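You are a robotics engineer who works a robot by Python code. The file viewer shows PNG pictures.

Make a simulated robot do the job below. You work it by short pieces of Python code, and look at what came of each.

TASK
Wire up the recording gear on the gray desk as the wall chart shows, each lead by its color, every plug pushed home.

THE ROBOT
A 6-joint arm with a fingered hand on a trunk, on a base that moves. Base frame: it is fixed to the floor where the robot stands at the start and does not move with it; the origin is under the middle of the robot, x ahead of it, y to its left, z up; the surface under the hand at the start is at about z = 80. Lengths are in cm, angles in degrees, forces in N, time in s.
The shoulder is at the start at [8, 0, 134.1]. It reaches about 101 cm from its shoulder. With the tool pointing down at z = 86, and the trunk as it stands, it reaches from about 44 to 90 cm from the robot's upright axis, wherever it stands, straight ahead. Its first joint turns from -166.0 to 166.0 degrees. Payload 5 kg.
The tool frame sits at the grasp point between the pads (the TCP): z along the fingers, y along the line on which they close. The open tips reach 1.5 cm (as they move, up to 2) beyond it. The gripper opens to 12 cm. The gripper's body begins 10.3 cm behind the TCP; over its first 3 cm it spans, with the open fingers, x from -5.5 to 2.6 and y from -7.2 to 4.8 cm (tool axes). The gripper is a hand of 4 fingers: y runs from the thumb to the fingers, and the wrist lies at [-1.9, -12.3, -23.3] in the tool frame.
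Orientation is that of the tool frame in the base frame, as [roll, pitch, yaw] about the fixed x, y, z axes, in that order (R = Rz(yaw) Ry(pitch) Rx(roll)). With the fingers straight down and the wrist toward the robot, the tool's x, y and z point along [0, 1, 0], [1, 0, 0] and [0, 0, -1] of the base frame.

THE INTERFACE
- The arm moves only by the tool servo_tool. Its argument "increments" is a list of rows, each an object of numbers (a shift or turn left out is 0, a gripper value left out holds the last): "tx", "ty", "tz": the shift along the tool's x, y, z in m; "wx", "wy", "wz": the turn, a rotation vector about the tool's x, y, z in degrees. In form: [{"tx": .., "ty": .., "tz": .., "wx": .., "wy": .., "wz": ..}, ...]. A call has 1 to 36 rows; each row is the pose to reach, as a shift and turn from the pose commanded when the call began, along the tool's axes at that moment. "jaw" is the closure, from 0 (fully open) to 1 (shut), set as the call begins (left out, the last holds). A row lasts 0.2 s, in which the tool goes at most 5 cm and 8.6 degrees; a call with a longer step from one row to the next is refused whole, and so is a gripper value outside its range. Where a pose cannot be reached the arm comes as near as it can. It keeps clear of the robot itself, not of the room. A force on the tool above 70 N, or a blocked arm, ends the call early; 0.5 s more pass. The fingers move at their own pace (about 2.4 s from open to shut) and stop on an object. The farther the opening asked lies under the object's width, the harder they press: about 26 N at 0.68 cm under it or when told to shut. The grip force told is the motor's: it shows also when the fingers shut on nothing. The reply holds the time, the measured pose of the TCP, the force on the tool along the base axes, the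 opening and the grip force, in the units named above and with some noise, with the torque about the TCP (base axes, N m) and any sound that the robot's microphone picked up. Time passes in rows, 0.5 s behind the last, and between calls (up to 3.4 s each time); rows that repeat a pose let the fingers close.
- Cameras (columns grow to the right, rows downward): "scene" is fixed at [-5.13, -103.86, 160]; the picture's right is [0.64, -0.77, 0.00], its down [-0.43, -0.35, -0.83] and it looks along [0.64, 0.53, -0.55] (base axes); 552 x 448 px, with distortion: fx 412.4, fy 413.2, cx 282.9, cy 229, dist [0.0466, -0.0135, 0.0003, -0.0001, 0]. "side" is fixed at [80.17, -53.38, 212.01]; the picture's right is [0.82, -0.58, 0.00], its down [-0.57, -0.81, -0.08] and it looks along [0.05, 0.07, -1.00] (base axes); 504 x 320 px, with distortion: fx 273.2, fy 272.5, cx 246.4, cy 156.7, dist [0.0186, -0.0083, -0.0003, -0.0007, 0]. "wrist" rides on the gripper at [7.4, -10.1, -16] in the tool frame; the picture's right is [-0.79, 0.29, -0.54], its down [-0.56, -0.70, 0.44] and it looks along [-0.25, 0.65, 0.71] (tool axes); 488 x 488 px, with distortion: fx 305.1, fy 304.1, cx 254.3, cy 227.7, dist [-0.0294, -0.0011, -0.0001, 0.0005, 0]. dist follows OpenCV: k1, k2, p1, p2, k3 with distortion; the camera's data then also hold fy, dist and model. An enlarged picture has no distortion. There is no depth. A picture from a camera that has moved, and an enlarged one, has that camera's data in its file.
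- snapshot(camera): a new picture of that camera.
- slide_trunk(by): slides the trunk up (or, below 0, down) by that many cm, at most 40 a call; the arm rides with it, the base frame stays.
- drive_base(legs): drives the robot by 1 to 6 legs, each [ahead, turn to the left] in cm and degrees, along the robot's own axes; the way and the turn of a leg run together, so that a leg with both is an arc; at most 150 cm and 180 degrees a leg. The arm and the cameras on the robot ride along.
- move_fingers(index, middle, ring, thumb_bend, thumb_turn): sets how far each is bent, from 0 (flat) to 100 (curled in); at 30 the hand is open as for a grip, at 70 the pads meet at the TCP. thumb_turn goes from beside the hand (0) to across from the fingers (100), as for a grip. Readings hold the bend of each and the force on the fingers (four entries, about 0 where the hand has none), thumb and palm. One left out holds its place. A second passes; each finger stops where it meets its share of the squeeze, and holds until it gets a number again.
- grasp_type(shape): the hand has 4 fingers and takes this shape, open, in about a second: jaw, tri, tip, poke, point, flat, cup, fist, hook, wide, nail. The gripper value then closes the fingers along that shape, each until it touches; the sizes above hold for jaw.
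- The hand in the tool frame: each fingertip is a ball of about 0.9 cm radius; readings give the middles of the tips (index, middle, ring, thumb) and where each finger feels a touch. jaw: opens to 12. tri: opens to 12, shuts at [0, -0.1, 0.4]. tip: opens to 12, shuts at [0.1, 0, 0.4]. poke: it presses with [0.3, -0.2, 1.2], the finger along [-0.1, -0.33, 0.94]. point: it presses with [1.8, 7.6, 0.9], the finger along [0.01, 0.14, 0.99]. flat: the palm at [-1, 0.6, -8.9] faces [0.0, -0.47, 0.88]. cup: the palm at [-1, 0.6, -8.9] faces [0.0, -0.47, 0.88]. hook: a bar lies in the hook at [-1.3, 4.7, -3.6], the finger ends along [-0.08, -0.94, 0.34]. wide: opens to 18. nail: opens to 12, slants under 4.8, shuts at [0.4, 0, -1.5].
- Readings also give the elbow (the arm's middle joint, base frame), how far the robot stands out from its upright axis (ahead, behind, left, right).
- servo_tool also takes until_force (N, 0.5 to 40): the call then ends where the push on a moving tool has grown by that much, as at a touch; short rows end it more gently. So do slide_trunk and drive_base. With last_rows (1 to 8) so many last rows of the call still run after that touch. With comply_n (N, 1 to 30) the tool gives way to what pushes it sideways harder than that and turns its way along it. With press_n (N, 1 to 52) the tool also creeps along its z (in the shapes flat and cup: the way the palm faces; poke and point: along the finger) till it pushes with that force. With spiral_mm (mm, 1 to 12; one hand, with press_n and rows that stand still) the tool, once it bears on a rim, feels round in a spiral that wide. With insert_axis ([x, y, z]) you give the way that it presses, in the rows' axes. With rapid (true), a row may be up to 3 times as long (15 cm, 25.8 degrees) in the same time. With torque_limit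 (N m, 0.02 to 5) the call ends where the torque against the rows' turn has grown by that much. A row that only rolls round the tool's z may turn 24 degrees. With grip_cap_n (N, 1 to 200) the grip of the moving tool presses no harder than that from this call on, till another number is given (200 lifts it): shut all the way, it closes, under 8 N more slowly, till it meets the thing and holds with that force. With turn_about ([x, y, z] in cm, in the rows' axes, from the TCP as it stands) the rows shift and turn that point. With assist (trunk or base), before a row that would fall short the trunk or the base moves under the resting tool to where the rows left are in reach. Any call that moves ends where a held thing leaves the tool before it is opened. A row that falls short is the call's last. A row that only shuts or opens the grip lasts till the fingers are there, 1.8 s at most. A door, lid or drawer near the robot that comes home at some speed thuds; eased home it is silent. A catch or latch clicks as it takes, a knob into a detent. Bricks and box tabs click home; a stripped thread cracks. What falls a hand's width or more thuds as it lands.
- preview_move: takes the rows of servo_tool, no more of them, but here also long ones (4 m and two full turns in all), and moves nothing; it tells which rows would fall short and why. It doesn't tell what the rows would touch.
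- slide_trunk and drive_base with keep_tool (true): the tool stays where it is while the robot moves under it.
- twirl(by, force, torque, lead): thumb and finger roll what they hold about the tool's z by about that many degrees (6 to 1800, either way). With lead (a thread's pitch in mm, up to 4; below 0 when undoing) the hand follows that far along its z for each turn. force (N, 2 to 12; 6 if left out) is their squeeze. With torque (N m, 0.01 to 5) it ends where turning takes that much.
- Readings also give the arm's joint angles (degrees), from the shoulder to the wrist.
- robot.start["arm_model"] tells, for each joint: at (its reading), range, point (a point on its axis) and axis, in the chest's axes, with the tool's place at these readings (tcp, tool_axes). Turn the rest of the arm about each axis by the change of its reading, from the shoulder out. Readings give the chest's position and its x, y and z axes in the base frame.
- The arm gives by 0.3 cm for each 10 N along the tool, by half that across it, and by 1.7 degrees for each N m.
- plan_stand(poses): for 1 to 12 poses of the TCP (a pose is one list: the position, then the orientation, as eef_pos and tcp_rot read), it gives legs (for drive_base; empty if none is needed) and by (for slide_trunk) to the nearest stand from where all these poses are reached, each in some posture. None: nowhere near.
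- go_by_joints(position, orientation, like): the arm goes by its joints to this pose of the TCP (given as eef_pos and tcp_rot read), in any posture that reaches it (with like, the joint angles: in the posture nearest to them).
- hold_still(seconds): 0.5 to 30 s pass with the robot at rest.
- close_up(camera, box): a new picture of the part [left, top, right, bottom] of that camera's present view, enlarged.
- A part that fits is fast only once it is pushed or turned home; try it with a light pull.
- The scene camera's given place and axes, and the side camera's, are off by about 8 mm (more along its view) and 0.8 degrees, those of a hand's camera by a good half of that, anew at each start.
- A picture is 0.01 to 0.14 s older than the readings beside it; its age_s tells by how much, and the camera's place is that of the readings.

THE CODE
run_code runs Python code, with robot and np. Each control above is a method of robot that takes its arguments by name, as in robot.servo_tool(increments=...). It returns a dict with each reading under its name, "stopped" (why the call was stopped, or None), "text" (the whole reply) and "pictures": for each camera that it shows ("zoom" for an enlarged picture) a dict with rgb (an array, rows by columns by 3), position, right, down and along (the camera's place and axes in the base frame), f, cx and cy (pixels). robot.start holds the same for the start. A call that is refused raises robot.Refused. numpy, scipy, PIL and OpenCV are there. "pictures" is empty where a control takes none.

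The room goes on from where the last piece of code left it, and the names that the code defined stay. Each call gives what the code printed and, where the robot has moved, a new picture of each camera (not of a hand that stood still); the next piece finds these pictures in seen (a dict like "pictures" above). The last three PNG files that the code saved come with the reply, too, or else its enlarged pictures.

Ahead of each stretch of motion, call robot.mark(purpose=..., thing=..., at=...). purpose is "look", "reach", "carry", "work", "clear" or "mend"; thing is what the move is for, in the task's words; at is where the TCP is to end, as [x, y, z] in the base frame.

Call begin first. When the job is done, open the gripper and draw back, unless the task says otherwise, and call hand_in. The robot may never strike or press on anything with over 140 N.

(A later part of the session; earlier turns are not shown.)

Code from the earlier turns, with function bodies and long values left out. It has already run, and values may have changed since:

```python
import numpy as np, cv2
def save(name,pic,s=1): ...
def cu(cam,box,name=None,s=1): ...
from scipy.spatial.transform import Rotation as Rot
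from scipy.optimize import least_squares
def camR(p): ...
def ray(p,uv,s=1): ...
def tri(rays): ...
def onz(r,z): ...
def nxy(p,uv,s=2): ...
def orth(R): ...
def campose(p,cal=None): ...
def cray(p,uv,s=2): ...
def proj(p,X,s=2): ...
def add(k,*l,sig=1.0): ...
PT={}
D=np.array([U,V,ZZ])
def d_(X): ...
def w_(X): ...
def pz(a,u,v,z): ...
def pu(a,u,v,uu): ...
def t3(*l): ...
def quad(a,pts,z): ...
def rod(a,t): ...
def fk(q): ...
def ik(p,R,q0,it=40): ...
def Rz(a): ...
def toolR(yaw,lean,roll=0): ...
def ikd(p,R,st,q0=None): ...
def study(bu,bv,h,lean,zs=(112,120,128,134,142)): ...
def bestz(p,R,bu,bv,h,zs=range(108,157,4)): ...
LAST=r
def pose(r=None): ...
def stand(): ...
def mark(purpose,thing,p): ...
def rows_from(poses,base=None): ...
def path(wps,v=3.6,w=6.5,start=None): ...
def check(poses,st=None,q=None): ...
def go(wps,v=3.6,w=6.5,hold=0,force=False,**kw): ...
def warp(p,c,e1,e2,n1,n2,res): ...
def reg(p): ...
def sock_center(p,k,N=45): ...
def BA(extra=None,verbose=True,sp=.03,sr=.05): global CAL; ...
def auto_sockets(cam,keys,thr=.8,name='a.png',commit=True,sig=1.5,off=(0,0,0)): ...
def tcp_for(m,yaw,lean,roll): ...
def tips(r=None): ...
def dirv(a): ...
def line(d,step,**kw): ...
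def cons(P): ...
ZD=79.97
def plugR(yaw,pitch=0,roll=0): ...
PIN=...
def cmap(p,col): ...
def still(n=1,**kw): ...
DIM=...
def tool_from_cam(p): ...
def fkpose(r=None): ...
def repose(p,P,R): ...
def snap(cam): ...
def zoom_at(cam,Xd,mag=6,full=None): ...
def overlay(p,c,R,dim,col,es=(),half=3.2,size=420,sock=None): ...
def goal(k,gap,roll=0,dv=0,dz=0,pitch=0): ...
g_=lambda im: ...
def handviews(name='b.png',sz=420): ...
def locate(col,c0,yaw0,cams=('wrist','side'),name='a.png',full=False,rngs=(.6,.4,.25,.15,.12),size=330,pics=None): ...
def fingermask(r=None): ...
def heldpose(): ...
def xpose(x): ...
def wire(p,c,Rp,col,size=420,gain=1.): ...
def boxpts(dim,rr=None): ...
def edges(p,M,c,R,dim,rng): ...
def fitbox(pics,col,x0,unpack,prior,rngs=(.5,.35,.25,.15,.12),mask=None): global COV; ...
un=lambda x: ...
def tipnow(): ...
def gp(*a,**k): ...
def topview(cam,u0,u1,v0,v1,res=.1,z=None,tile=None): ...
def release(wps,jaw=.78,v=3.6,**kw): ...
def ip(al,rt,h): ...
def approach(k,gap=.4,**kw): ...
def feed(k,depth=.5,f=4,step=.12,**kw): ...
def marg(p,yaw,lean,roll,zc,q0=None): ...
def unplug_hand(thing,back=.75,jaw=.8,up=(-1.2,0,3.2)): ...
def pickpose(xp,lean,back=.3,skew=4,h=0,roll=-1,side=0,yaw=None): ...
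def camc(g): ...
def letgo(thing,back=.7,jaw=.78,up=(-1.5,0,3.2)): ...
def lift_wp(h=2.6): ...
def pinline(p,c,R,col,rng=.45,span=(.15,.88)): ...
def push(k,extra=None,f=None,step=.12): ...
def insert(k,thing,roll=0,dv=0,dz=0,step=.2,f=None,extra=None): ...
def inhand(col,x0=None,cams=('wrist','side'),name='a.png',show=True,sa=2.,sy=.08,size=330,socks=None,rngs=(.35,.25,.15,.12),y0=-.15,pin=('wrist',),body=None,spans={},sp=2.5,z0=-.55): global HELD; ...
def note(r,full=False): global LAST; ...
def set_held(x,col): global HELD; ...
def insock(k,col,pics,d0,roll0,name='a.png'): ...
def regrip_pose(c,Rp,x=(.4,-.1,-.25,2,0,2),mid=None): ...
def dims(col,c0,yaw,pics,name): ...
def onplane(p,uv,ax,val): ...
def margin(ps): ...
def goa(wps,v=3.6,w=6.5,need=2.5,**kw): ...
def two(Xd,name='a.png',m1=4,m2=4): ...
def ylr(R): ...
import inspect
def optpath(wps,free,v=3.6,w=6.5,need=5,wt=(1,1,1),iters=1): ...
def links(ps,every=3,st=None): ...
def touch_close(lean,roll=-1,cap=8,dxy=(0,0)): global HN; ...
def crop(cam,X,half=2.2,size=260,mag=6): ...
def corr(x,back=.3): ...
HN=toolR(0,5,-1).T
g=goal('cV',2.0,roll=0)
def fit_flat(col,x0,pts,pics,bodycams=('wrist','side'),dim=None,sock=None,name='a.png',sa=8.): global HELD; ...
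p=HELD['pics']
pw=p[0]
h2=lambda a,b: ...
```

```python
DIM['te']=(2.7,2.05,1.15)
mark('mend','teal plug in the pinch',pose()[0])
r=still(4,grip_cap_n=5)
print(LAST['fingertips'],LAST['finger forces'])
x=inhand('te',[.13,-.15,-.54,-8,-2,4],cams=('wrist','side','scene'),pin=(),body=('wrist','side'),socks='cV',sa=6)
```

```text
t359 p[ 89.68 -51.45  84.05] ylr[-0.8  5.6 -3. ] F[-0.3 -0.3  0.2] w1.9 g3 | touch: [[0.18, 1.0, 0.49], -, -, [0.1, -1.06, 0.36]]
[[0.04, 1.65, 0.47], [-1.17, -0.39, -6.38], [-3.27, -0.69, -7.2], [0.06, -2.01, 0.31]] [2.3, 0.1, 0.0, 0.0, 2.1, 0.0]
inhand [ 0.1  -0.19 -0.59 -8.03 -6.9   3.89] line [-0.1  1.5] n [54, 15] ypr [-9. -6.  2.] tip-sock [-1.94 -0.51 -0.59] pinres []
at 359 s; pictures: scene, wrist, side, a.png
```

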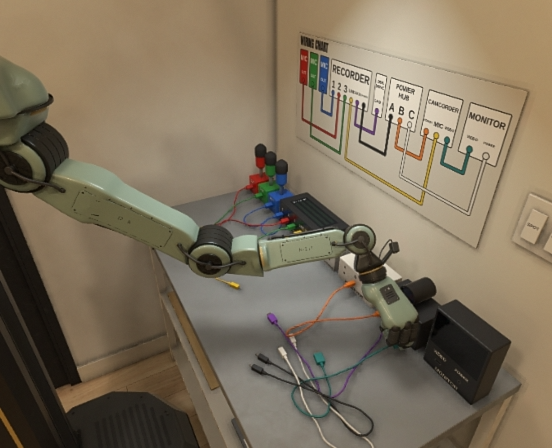

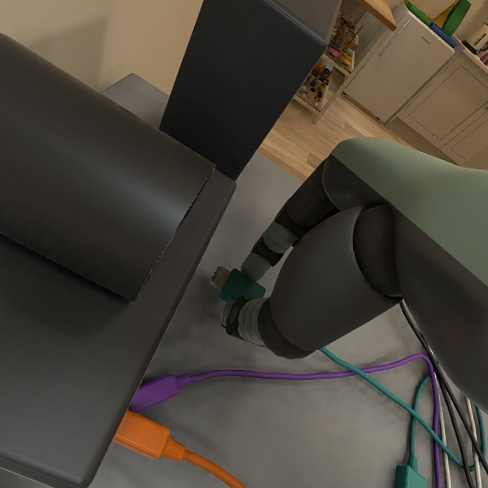

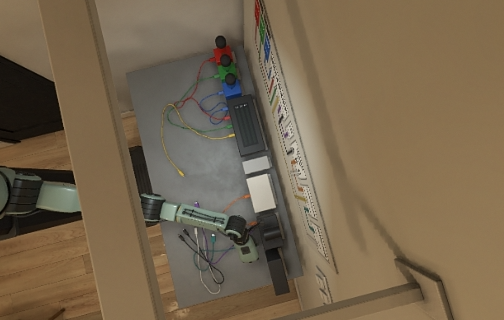

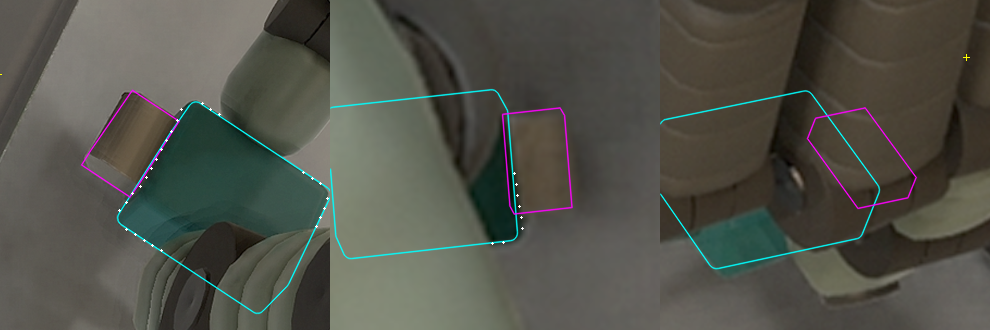

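```python
save('a.png',topview('side',80,102,-66,-38,res=.035,z=88))
save('b.png',g_(zoom_at('scene',[92,-53,88],6)['rgb']),2)
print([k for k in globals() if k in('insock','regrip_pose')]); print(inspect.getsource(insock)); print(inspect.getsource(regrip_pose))
```

```text
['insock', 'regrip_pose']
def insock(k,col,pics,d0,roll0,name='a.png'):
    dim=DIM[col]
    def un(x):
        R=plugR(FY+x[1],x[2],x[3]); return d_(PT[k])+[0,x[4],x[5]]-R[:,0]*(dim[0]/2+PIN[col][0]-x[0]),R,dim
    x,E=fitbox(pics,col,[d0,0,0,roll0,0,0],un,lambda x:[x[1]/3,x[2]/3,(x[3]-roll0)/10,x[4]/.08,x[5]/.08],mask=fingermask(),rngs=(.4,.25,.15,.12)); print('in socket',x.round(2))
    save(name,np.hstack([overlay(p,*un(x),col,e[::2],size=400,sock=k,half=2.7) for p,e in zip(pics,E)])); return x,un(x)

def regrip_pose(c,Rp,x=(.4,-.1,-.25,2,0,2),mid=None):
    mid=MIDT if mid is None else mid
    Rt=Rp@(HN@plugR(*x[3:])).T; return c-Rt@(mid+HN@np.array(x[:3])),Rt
at 359 s; pictures: a.png, b.png
```

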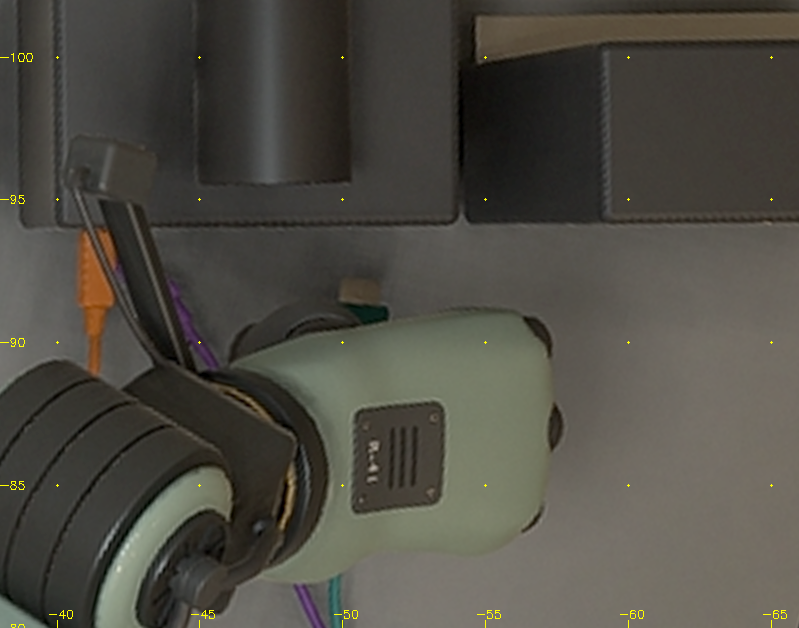

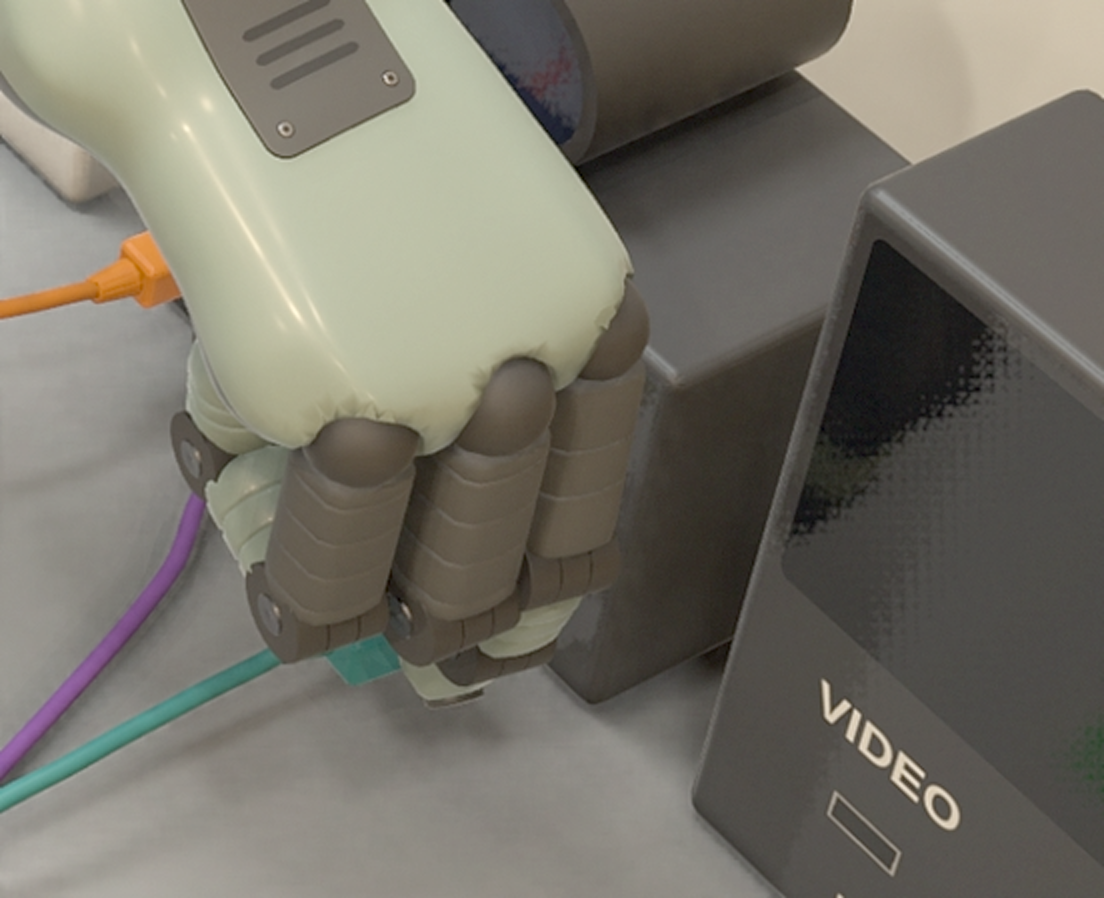

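```python
r=still(4,grip_cap_n=9)
print(LAST['fingertips'],LAST['finger forces'])
_edges=edges if '_edges' not in globals() else _edges
SCK=dict(xmax=-.2)
def edges(p,M,c,R,dim,rng):
    E=_edges(p,M,c,R,dim,rng)
    if p['cam']=='scene' and SCK.get('on'):
        B=boxpts(dim); E=[e for e in E if (lambda l:l[0]<SCK['xmax'] and l[2]<-dim[2]/2+.15 and l[1]<-dim[1]/2+.15)(B[e[0]]*(1-e[2])+B[e[1]]*e[2])]
    return E
def held3(col,x0,sock,name='a.png'):
    P,R=pose(); a,b=tips(); m=(a+b)/2
    pics=[zoom_at(c,m+R@HN@[1.2,0,-.5],4 if c=='wrist' else 6) for c in ('wrist','side','scene')]
    SCK['on']=True
    try: return fit_flat(col,x0,[],pics,bodycams=('wrist','side','scene'),sock=sock,name=name)
    finally: SCK['on']=False
x=held3('te',[.12,-.15,-.55,-10,-3,4],'cV')
```

```text
t360 p[ 89.68 -51.45  84.06] ylr[-0.8  5.6 -3. ] F[-0.2  0.2 -0.3] w1.8 g4 | touch: [[0.18, 1.0, 0.56], -, -, [0.06, -1.09, 0.28]]
[[0.04, 1.65, 0.47], [-1.14, -0.35, -6.55], [-3.29, -0.58, -7.44], [0.06, -2.01, 0.31]] [3.2, 0.0, 0.1, 0.0, 3.0, 0.0]
[ 0.07 -0.23 -0.67 -7.39 -8.14  3.6 ] sd [0.01 0.01 0.02 0.54 0.84 2.34] ypr [-8.4 -7.3  1.7] tip-sock [-1.98 -0.52 -0.71] [-1.4 -1.3  0.3 -1.6  0.1]
at 360 s; pictures: scene, wrist, side, a.png
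```

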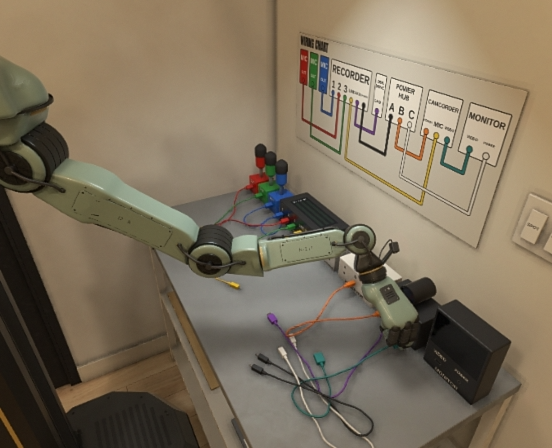

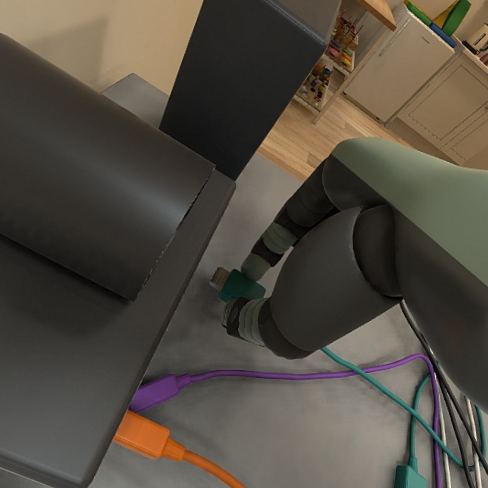

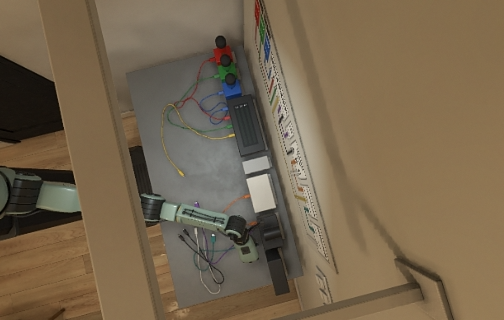

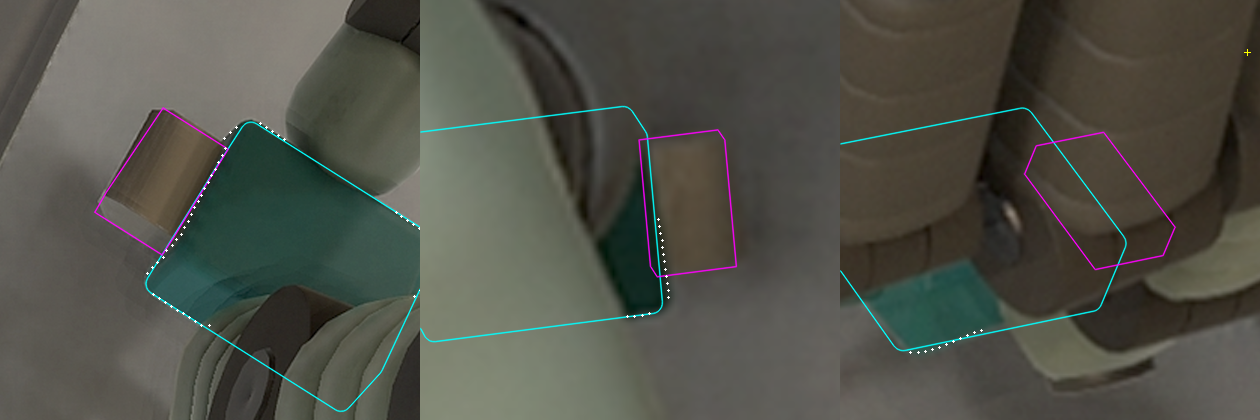

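```python
def fitdim(col,c0,yaw,cams=('side','scene')):
    d0=np.array(DIM[col]); un=lambda x:(np.array([x[0],x[1],ZD+x[5]/2+x[6]]),plugR(x[2]),tuple(x[3:6]))
    x0=np.r_[c0,yaw,d0,0]; pics=[zoom_at(c,un(x0)[0],6) for c in cams]
    x,E=fitbox(pics,col,x0,un,lambda x:(x-x0)/[2,2,20,.3,.3,.15,.15],rngs=(.6,.4,.25,.15,.12)); print(col,x.round(2),np.sqrt(np.diag(COV)).round(2))
    return x,np.hstack([overlay(p,*un(x),col,e,size=300,half=2.5) for p,e in zip(pics,E)])
a,ia=fitdim('te',[71.8,-45.3],76); b,ib=fitdim('pu',[67.8,-28.3],90)
save('a.png',np.hstack([ia,ib]))
```

```text
te [ 71.92 -45.17  77.6    2.62   1.99   1.27   0.02] [0.01 0.01 0.49 0.03 0.02 0.05 0.03]
pu [ 67.92 -28.36  90.29   2.77   1.7    1.17   0.03] [0.01 0.02 0.65 0.04 0.02 0.05 0.04]
at 360 s; pictures: a.png
```

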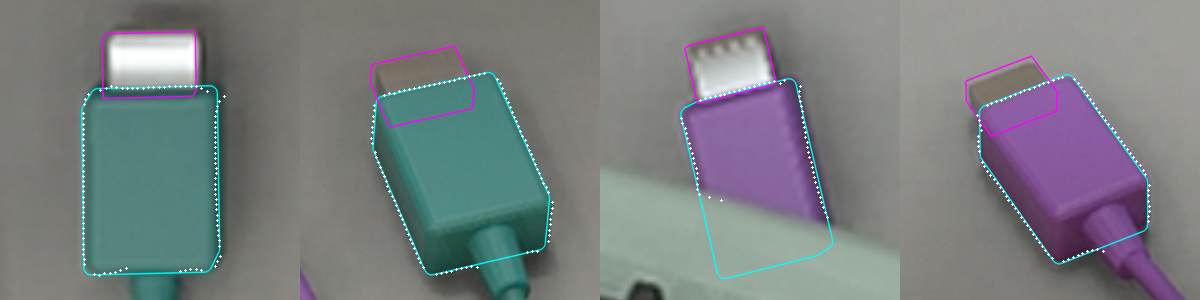

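```python
DIM['te']=(2.72,2.0,1.2); DIM['pu']=(2.74,1.7,1.18)
p=HELD['pics']
save('a.png',g_(p[0]['rgb']),2)
def sub(p,X,half,k):
    uv=proj(p,np.array([X])@D,1)[0]; x0,y0=int(uv[0]-half),int(uv[1]-half); im=p['rgb'][max(0,y0):y0+2*half,max(0,x0):x0+2*half]
    im=cv2.resize(im,None,fx=k,fy=k,interpolation=cv2.INTER_CUBIC); im=(255*np.clip(im/np.percentile(im,99),0,1)**.8).astype(np.uint8)
    return im,(lambda a,b:np.array([max(0,x0)+(a+.5)/k-.5,max(0,y0)+(b+.5)/k-.5]))
c,Rp=heldpose()
im,fS=sub(p[1],tipnow()-[1,0,0],30,10); save('b.png',im)
im,fC=sub(p[2],c,45,8); save('c.png',im)
```

```text
at 360 s; pictures: a.png, b.png, c.png
```

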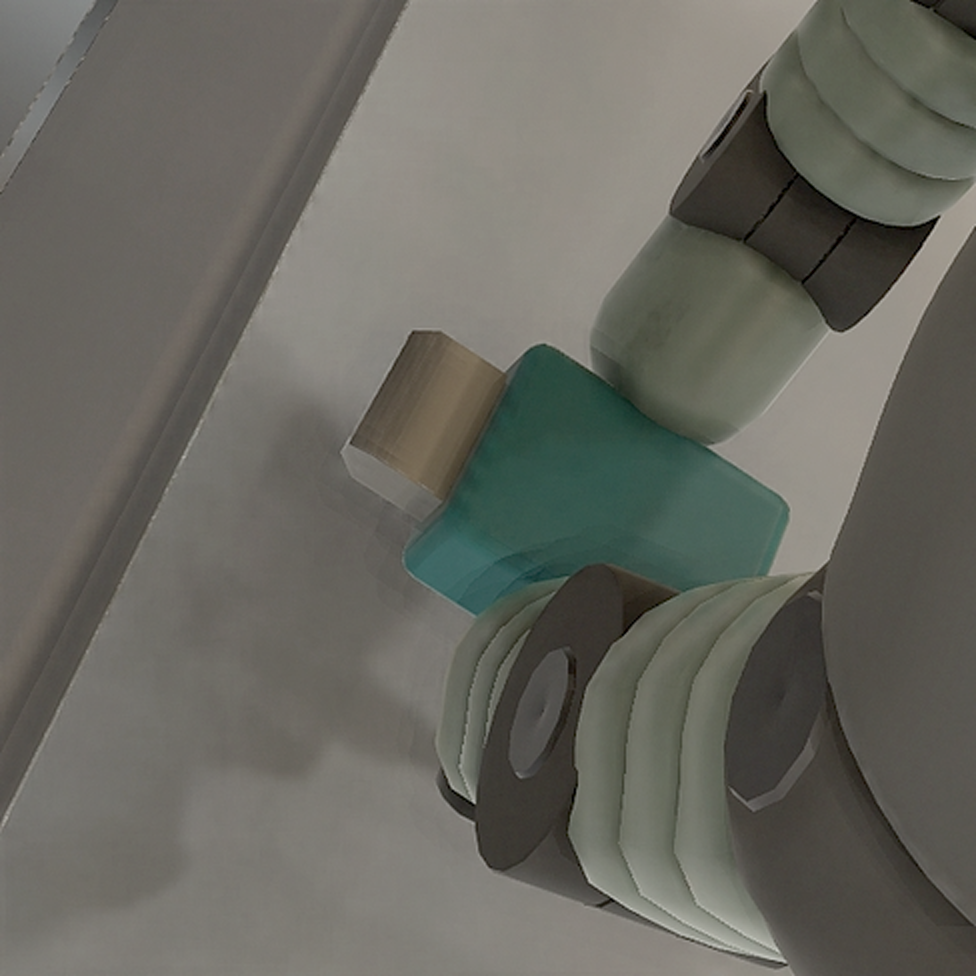

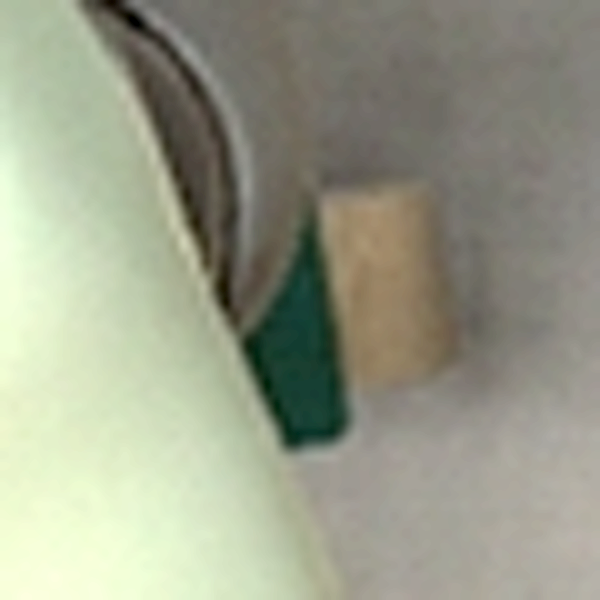

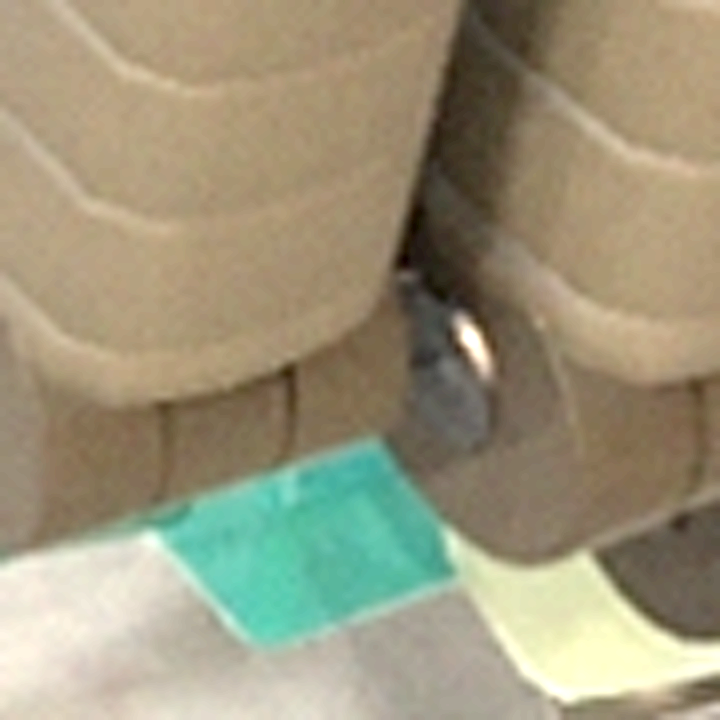

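```python
def fit_man(col,x0,pts,lines,pics,sock,name='a.png'):
    P,R=pose(); a,b=tips(); m=(a+b)/2; Rn=R@HN; dim=DIM[col]; n=Rn.T@(b-a); n/=np.linalg.norm(n)
    un=lambda x:(m+Rn@x[:3],Rn@plugR(*x[3:6]),dim); idx={p['cam']:i for i,p in enumerate(pics)}
    def f(x):
        c,Rp,_=un(x); r=[(x[:3]@n+.15)/.1,(x[2]+.55)/.15,(x[5]-3)/5]+list(x[6:]/np.repeat([.04 if p['cam']=='wrist' else .08 for p in pics],2))
        pj=lambda p,l:proj(p,np.array([c+Rp@np.array(l)])@D,1)[0]
        for p,q,l in pts:
            sc=p['f']/((w_(c)-p['position'])@p['along']); o=x[6+2*idx[p['cam']]:][:2]; r+=list(((pj(p,l)-q)/sc+o)/(.015 if p['cam']=='wrist' else .035))
        for p,qs,l0,l1 in lines:
            sc=p['f']/((w_(c)-p['position'])@p['along']); o=x[6+2*idx[p['cam']]:][:2]; A,B=pj(p,l0),pj(p,l1); nn=np.array([(B-A)[1],-(B-A)[0]]); nn/=np.linalg.norm(nn)
            r+=[((A-q)/sc+o)@nn/(.015 if p['cam']=='wrist' else .025) for q in qs]
        return np.array(r)
    s=least_squares(f,np.r_[x0,np.zeros(2*len(pics))],loss='soft_l1'); x=s.x; c,Rp,_=un(x)
    global HELD; HELD=dict(col=col,c=R.T@(c-P),R=R.T@Rp,x=x[:6],pics=pics)
    e=Rot.from_matrix(Rp).as_euler('ZYX',degrees=True)*[1,-1,1]
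    print(x.round(2),'\nsd',np.sqrt(np.diag(np.linalg.pinv(s.jac.T@s.jac)))[:6].round(2),'ypr',e.round(1),'tip-sock',(tipnow()-d_(PT[sock])).round(2),'\n',f(x).round(1))
    save(name,np.hstack([overlay(p,c,Rp,dim,col,size=420,sock=sock,half=2.5) for p in pics])); return x
pw,ps_,pc=p; Lb,Wb,Hb=np.array(DIM['te'])/2; L,w,h=PIN['te']; ch=.2; e=.045
pts=[(pw,h2(440,331),[Lb+L-ch,-w/2,h/2]),(pw,h2(376,453),[Lb+L-ch,w/2,h/2]),(pw,h2(352,475),[Lb+L-ch,w/2,-h/2]),
     (pw,h2(413,332),[Lb+L,-w/2+.1,h/2-.08]),(pw,h2(352,443),[Lb+L,w/2-.1,h/2-.08]),(pw,h2(341,453),[Lb+L,w/2-.1,-h/2+.08])]
lines=[(pw,[h2(440,331),h2(503,371)],[0,-w/2,h/2],[3,-w/2,h/2]),(pw,[h2(376,453),h2(440,498)],[0,w/2,h/2],[3,w/2,h/2]),(pw,[h2(352,475),h2(415,518)],[0,w/2,-h/2],[3,w/2,-h/2]),
  (pw,[h2(555,348),h2(625,398),h2(720,449),h2(780,495)],[-1,-Wb+e,Hb-e],[1,-Wb+e,Hb-e]),(pw,[h2(410,570),h2(475,615)],[-1,Wb-e,-Hb+e],[1,Wb-e,-Hb+e]),
  (pw,[h2(528,352),h2(470,455),h2(445,500)],[Lb-e/2,-1,Hb-e*1.5],[Lb-e/2,1,Hb-e*1.5]),(pw,[h2(789,522),h2(768,572)],[-Lb+e/2,-1,Hb-e*1.5],[-Lb+e/2,1,Hb-e*1.5]),
  (ps_,[fS(323,200),fS(351,420)],[Lb,-1,Hb-.1],[Lb,1,Hb-.1]),(ps_,[fS(330,192),fS(420,181)],[0,w/2,0],[3,w/2,0]),(ps_,[fS(355,391),fS(440,378)],[0,-w/2,h/2],[3,-w/2,h/2]),(ps_,[fS(290,450),fS(335,444)],[0,-Wb,Hb-.1],[1,-Wb,Hb-.1]),
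  (pc,[fC(275,650),fC(452,579)],[-1,-Wb+e,-Hb+e],[1,-Wb+e,-Hb+e]),(pc,[fC(150,536),fC(240,637)],[-Lb+e,-1,-Hb+e],[-Lb+e,1,-Hb+e])]
x=fit_man('te',[.1,-.15,-.55,-8,-3,3],pts,lines,p,'cV')
```

```text
[ 0.14 -0.16 -0.51 -5.09 -4.17  2.04 -0.01  0.01  0.02  0.1  -0.    0.17] 
sd [0.04 0.05 0.07 0.53 0.96 0.98] ypr [-6.  -3.4  0.1] tip-sock [-1.87 -0.36 -0.4 ] 
 [-0.2  0.3 -0.2 -0.2  0.3  0.3  1.2 -0.   2.1  0.8  0.6 -3.5 -0.  -0.1  0.8  0.4  0.1 -0.2 -4.4 -0.5 -1.4  0.1  0.2  1.8 -0.3  0.7 -0.8  0.5 -1.9  2.9 -0.7
 -0.1 -2.   0.9  1.6  1.7 -1.2 -1.1  0.3 -0.3 -1.9 -1.   0.5  0.6  0.3  0.6  2.3 -0.9 -0.8  0.6]
at 360 s; pictures: a.png
```

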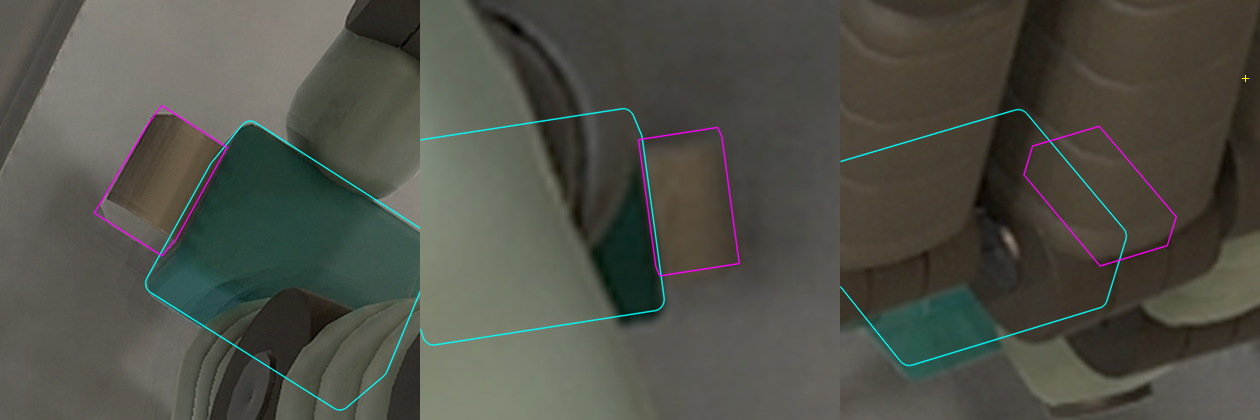

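```python
kw=dict(roll=0,dv=.1,dz=.12)
mark('work','teal plug into camcorder VIDEO',goal('cV',-.9)[:3])
approach('cV',gap=.45,**kw)
x=held3('te',HELD['x'],'cV') if False else None
pics=[zoom_at(c,tipnow()-[1,0,0],4 if c=='wrist' else 6) for c in ('wrist','side','scene')]
c,Rp=heldpose(); save('a.png',np.hstack([overlay(q,c-[0,.1,.12]*np.array(q['cam']!='wrist'),Rp,DIM['te'],'te',size=420,sock='cV',half=2.5) for q in pics]))
print(LAST['finger forces'])
```

```text
n 5 margin 37 [ 26.  49.  52. -34. -78.  66.] err 0.00 maxdq 2 elbow z 102 end [ 27.  47.  56. -30. -74.  61.]
t362 p[ 91.14 -51.32  84.55] ylr[ 5.8  8.7 -3.6] F[-0.6 -0.1  0.5] w1.8 g4 | touch: [[0.22, 0.96, 0.45], -, -, [0.01, -1.06, 0.29]]
tip-sock [-0.35  0.07  0.23]
[3.0, 0.0, 0.1, 0.0, 3.0, 0.0]
at 362 s; pictures: scene, wrist, side, a.png
```

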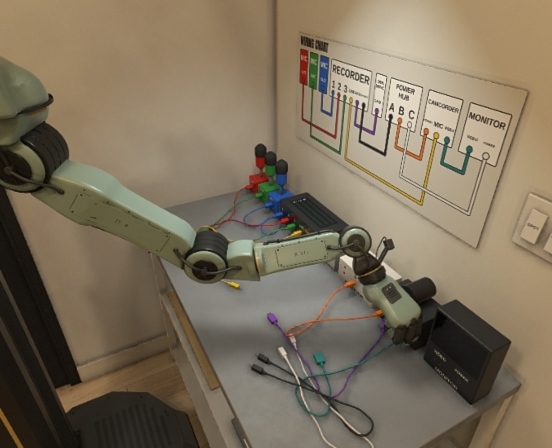

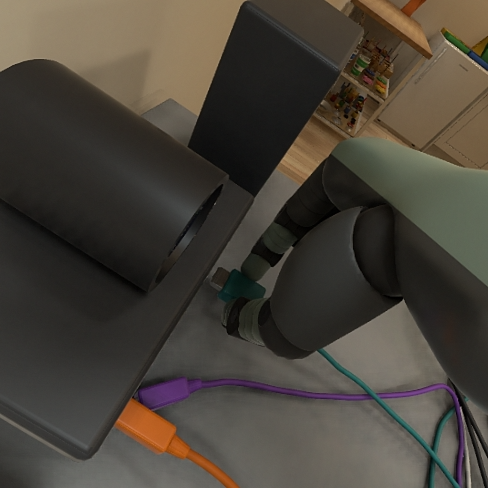

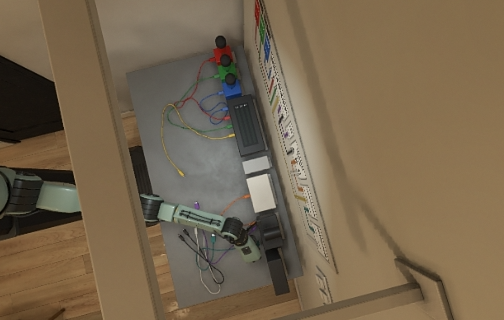

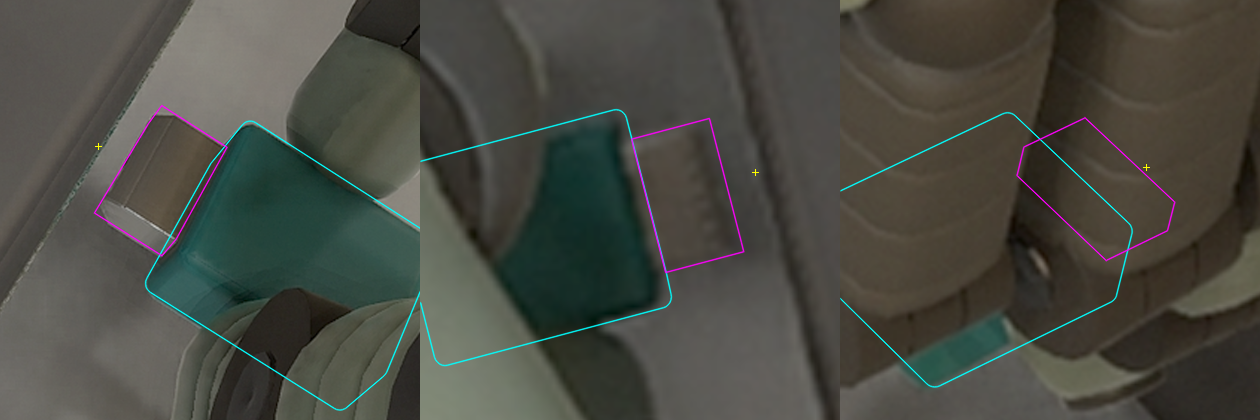

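```python
kw=dict(roll=0,dv=.1,dz=.08)
r=feed('cV',depth=.65,f=3,step=.1,**kw)
print(LAST['finger forces'],LAST['fingertips'])
pics=[zoom_at(c,tipnow()-[1,0,0],4 if c=='wrist' else 6) for c in ('wrist','side','scene')]
c,Rp=heldpose(); save('a.png',np.hstack([overlay(q,c-[.1,.1,.1]*np.array(q['cam']!='wrist'),Rp,DIM['te'],'te',size=420,sock='cV',half=2.5) for q in pics]))
```

```text
t364 p[ 92.11 -51.25  84.53] ylr[ 5.8  8.7 -3.6] F[-2.2 -0.5 -0.3] w1.8 g7 | touch: [[0.07, 0.88, 0.36], -, -, [0.12, -1.16, 0.26]]
tip-sock [0.62 0.13 0.21]
[4.4, 0.1, 0.1, 0.1, 4.3, 0.0] [[0.16, 1.56, 0.54], [-1.1, -0.36, -6.59], [-3.33, -0.61, -7.52], [-0.03, -1.9, 0.28]]
at 364 s; pictures: scene, wrist, side, a.png
```

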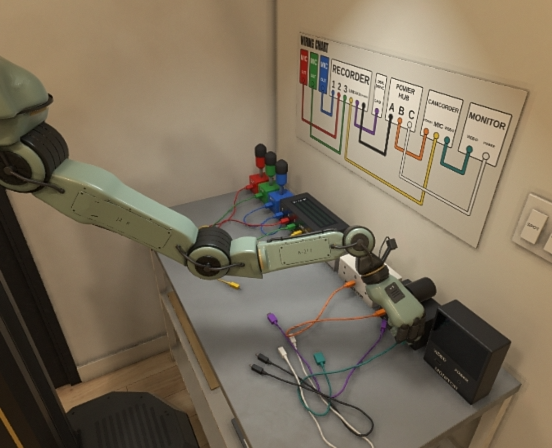

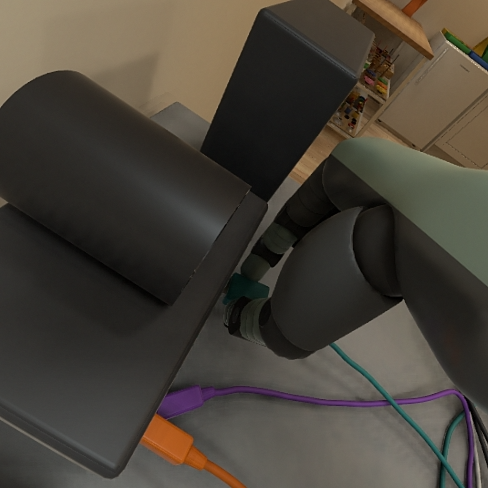

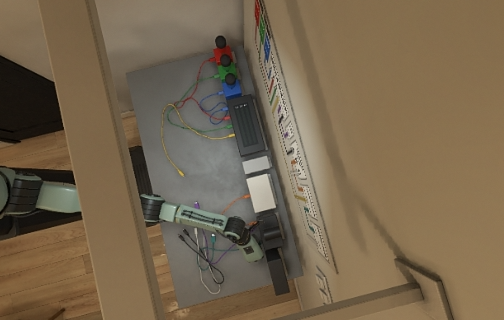

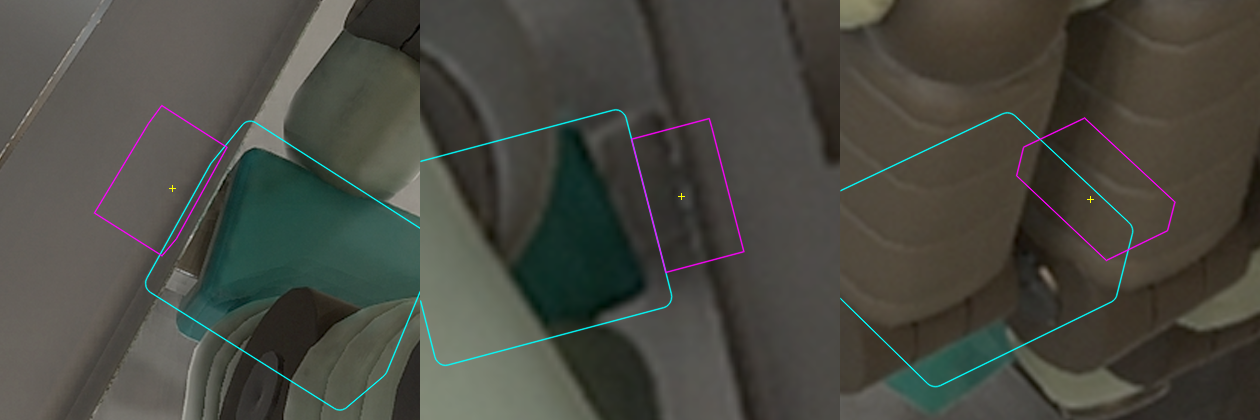

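```python
mark('mend','teal plug',(85.5,-55,81.5))
go([(89.5,-51.8,84.4,6,8.7,-3),(86,-54.5,82.6,9,7,-2),(85.5,-55,82.0,10,6,-1.5)],v=1.8)
r=line([0,0,-.9],.2,until_force=2)
a,b=tips(); print(a.round(2),b.round(2))
w=snap('wrist'); save('b.png',g_(w['rgb']),1.8)
save('a.png',np.hstack([crop('wrist',d_(PT[k]),1.5,330,5) for k in ('cM','cV','oV')]))
```

```text
n 7 margin 39 [ 29.  44.  62. -28. -76.  58.] err 0.00 maxdq 4 elbow z 100 end [ 33.  42.  62. -25. -74.  50.]
t366 p[ 85.45 -55.15  81.66] ylr[ 9.4  6.6 -1.2] F[ 0.   0.2 -0.8] w1.7 g4 | touch: [[0.08, 0.96, 0.51], -, -, [0.05, -1.17, 0.39]]
t367 p[ 85.55 -55.18  81.57] ylr[ 9.4  6.6 -1.2] F[ 0.2 -0.6  1.8] w1.8 g5 STOP:force | touch: [[0.08, 0.89, 0.37], -, -, [0.0, -1.25, 0.4]]
[ 86.02 -56.69  81.08] [ 85.2  -53.24  81.26]
at 367 s; pictures: scene, wrist, side, b.png, a.png
```

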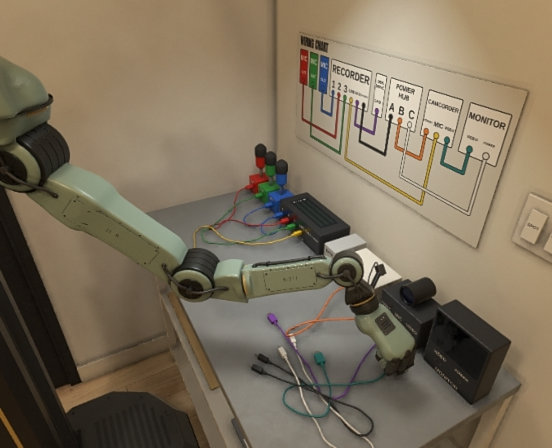

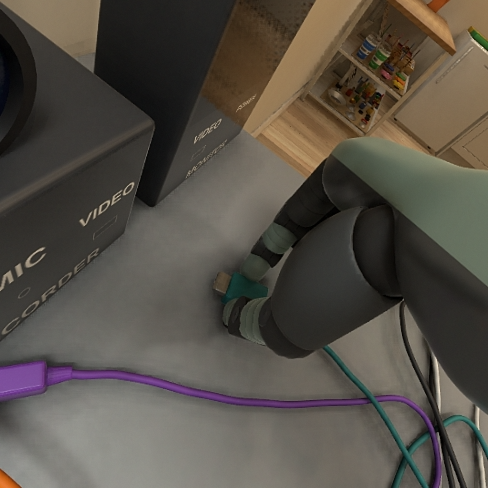

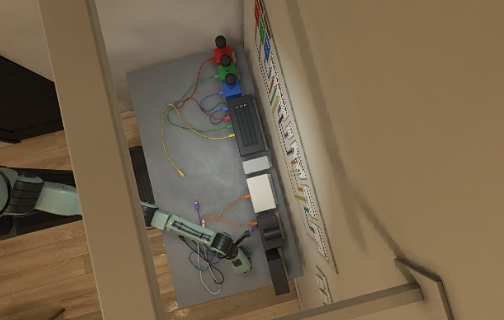

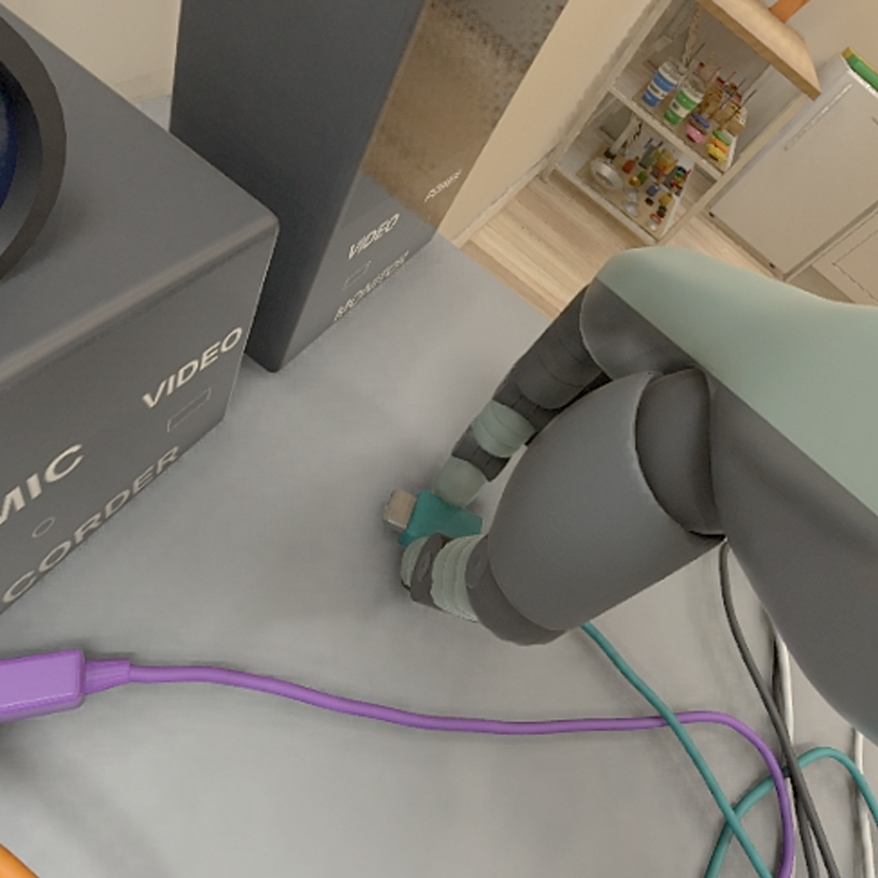

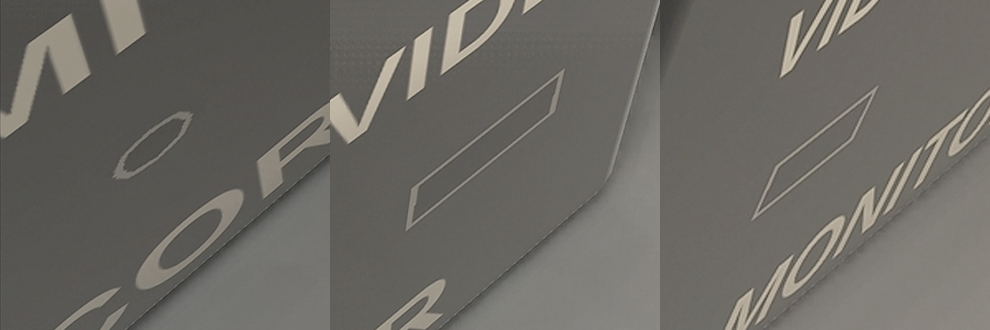

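```python
def sock_off(k,px,half=1.5,size=330,mag=5,dus=(0,.1,.2)):
    X=d_(PT[k]); p=zoom_at('wrist',X,mag); uv=proj(p,np.array([X])@D,1)[0]; s=p['f']/np.linalg.norm(D@np.array(p['position'])-X); h=half*s
    q=uv+(np.array(px)-size/2)*2*h/size
    J=np.array([(proj(p,np.array([X+d*.1])@D,1)[0]-uv)/.1 for d in np.eye(3)]).T
    print(k,[(du,np.linalg.solve(J[:,1:],q-uv-J[:,0]*du).round(2).tolist()) for du in dus])
sock_off('cM',(152.5,145.5)); sock_off('cV',(155,149.5)); sock_off('oV',(155,153.5))
for k in ('cP','cM','cV','oV','oP'): print(k,d_(PT[k]).round(2))
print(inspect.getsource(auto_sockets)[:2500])
```

```text
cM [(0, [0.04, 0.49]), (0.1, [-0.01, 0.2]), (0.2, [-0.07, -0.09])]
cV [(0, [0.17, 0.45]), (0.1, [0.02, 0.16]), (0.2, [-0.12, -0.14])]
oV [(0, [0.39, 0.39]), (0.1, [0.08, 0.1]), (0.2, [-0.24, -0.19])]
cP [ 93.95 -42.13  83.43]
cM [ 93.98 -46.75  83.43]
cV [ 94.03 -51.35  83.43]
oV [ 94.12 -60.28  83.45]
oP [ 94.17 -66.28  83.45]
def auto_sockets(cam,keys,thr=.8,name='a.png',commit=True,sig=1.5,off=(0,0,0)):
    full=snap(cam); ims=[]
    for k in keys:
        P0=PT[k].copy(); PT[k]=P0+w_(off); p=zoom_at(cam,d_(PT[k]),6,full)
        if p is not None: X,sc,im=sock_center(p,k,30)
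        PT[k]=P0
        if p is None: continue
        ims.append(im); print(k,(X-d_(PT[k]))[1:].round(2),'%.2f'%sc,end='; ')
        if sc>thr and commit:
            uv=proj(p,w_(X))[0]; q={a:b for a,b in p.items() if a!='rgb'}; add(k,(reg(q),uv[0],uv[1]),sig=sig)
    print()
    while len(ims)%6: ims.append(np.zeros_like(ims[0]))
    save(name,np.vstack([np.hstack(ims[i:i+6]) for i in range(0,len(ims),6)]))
at 367 s; pictures: 886_zoom.png, 888_zoom.png, 890_zoom.png
```

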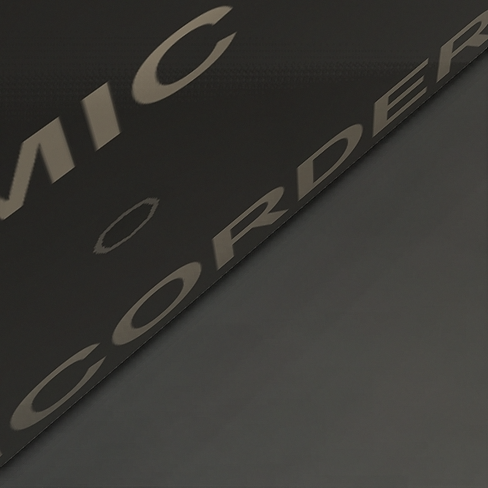

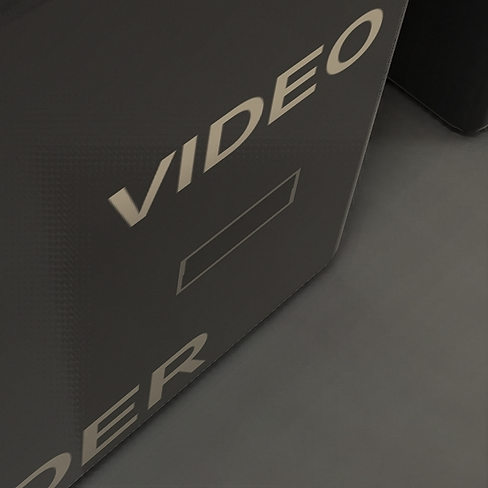

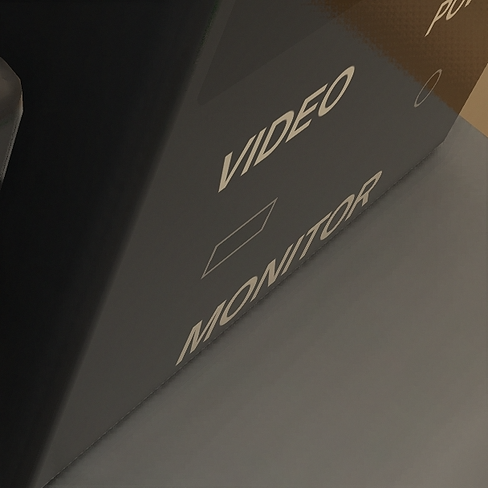

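```python
r=still(2,jaw=.755)
c,Rp=heldpose()
x1=locate('te',[85.3,-55.1],10,cams=('wrist',),name='a.png')
a,b=tips(); print(a.round(2),b.round(2),np.round(corr(x1,.45),2))
```

```text
t369 p[ 85.59 -55.06  81.61] ylr[ 9.4  6.6 -1.2] F[-0.2 -0.6  2.3] w2.9 g0 | touch: [-, -, -, [-0.7, -2.97, 1.52]]
te [ 85.53 -55.11   2.39] [79]
[ 86.08 -57.24  81.13] [ 85.21 -52.47  81.2 ] [-0.56 -0.27]
at 369 s; pictures: scene, wrist, side, a.png
```

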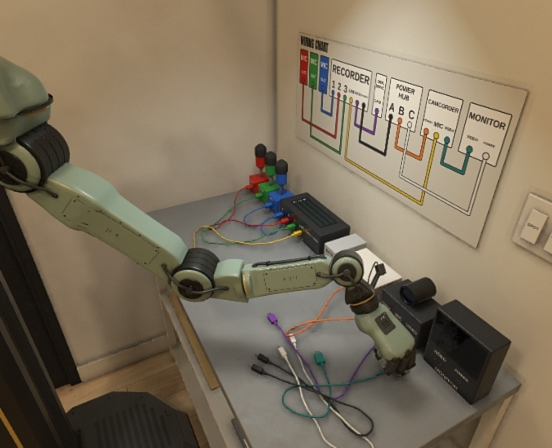

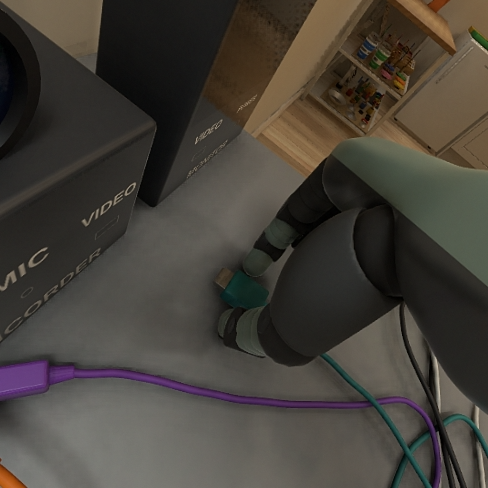

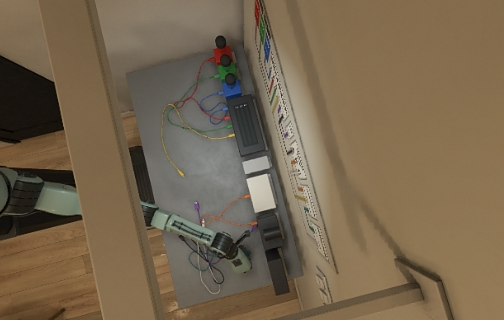

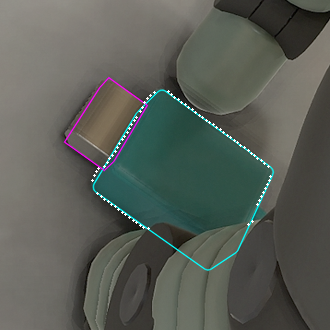

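```python
pk=pickpose(x1,5,back=.45,skew=4,h=.35,roll=0); print(np.round(pk,2))
go([pk],v=1,w=4)
r=line([0,0,-.6],.15,until_force=3)
r=still(6,jaw=1,grip_cap_n=9,press_n=5.5); HN=toolR(0,5,0).T
a,b=tips(); print(a.round(2),b.round(2),LAST['finger forces'])
x=inhand('te',[.45,-.12,-.45,3,0,2],cams=('wrist','side'),pin=(),body=('wrist',),sp=1.)
```

```text
[ 84.95 -55.23  81.74  -1.61   5.     0.  ]
n 5 margin 36 [ 32.  46.  55. -30. -79.  62.] err 0.01 maxdq 4 elbow z 100 end [ 32.  46.  55. -30. -79.  62.]
t371 p[ 84.8  -55.22  81.61] ylr[-1.5  4.8 -0.2] F[0.1 0.1 0.9] w2.9 g0
t372 p[ 84.85 -55.39  81.55] ylr[-1.4  4.7 -0.2] F[1.1 0.5 0.7] w2.9 g0 STOP:force | touch: [[0.41, 2.7, 1.59], -, -, -]
t374 p[ 84.93 -55.26  81.55] ylr[-1.3  5.1 -0.5] F[-0.2 -2.4  5.5] w1.6 g9 | touch: [[0.27, 1.42, 0.88], -, -, [0.11, -1.13, 0.49]]
[ 85.07 -57.04  81.03] [ 85.01 -53.58  81.27] [12.7, 0.1, 0.1, 0.1, 10.0, 0.0]
inhand [ 0.35 -0.09 -0.49  3.08 -0.54  1.71] line [2.4 4.4] n [52] ypr [ 1.7 -0.5  1.2]  pinres []
at 374 s; pictures: scene, wrist, side, a.png
```

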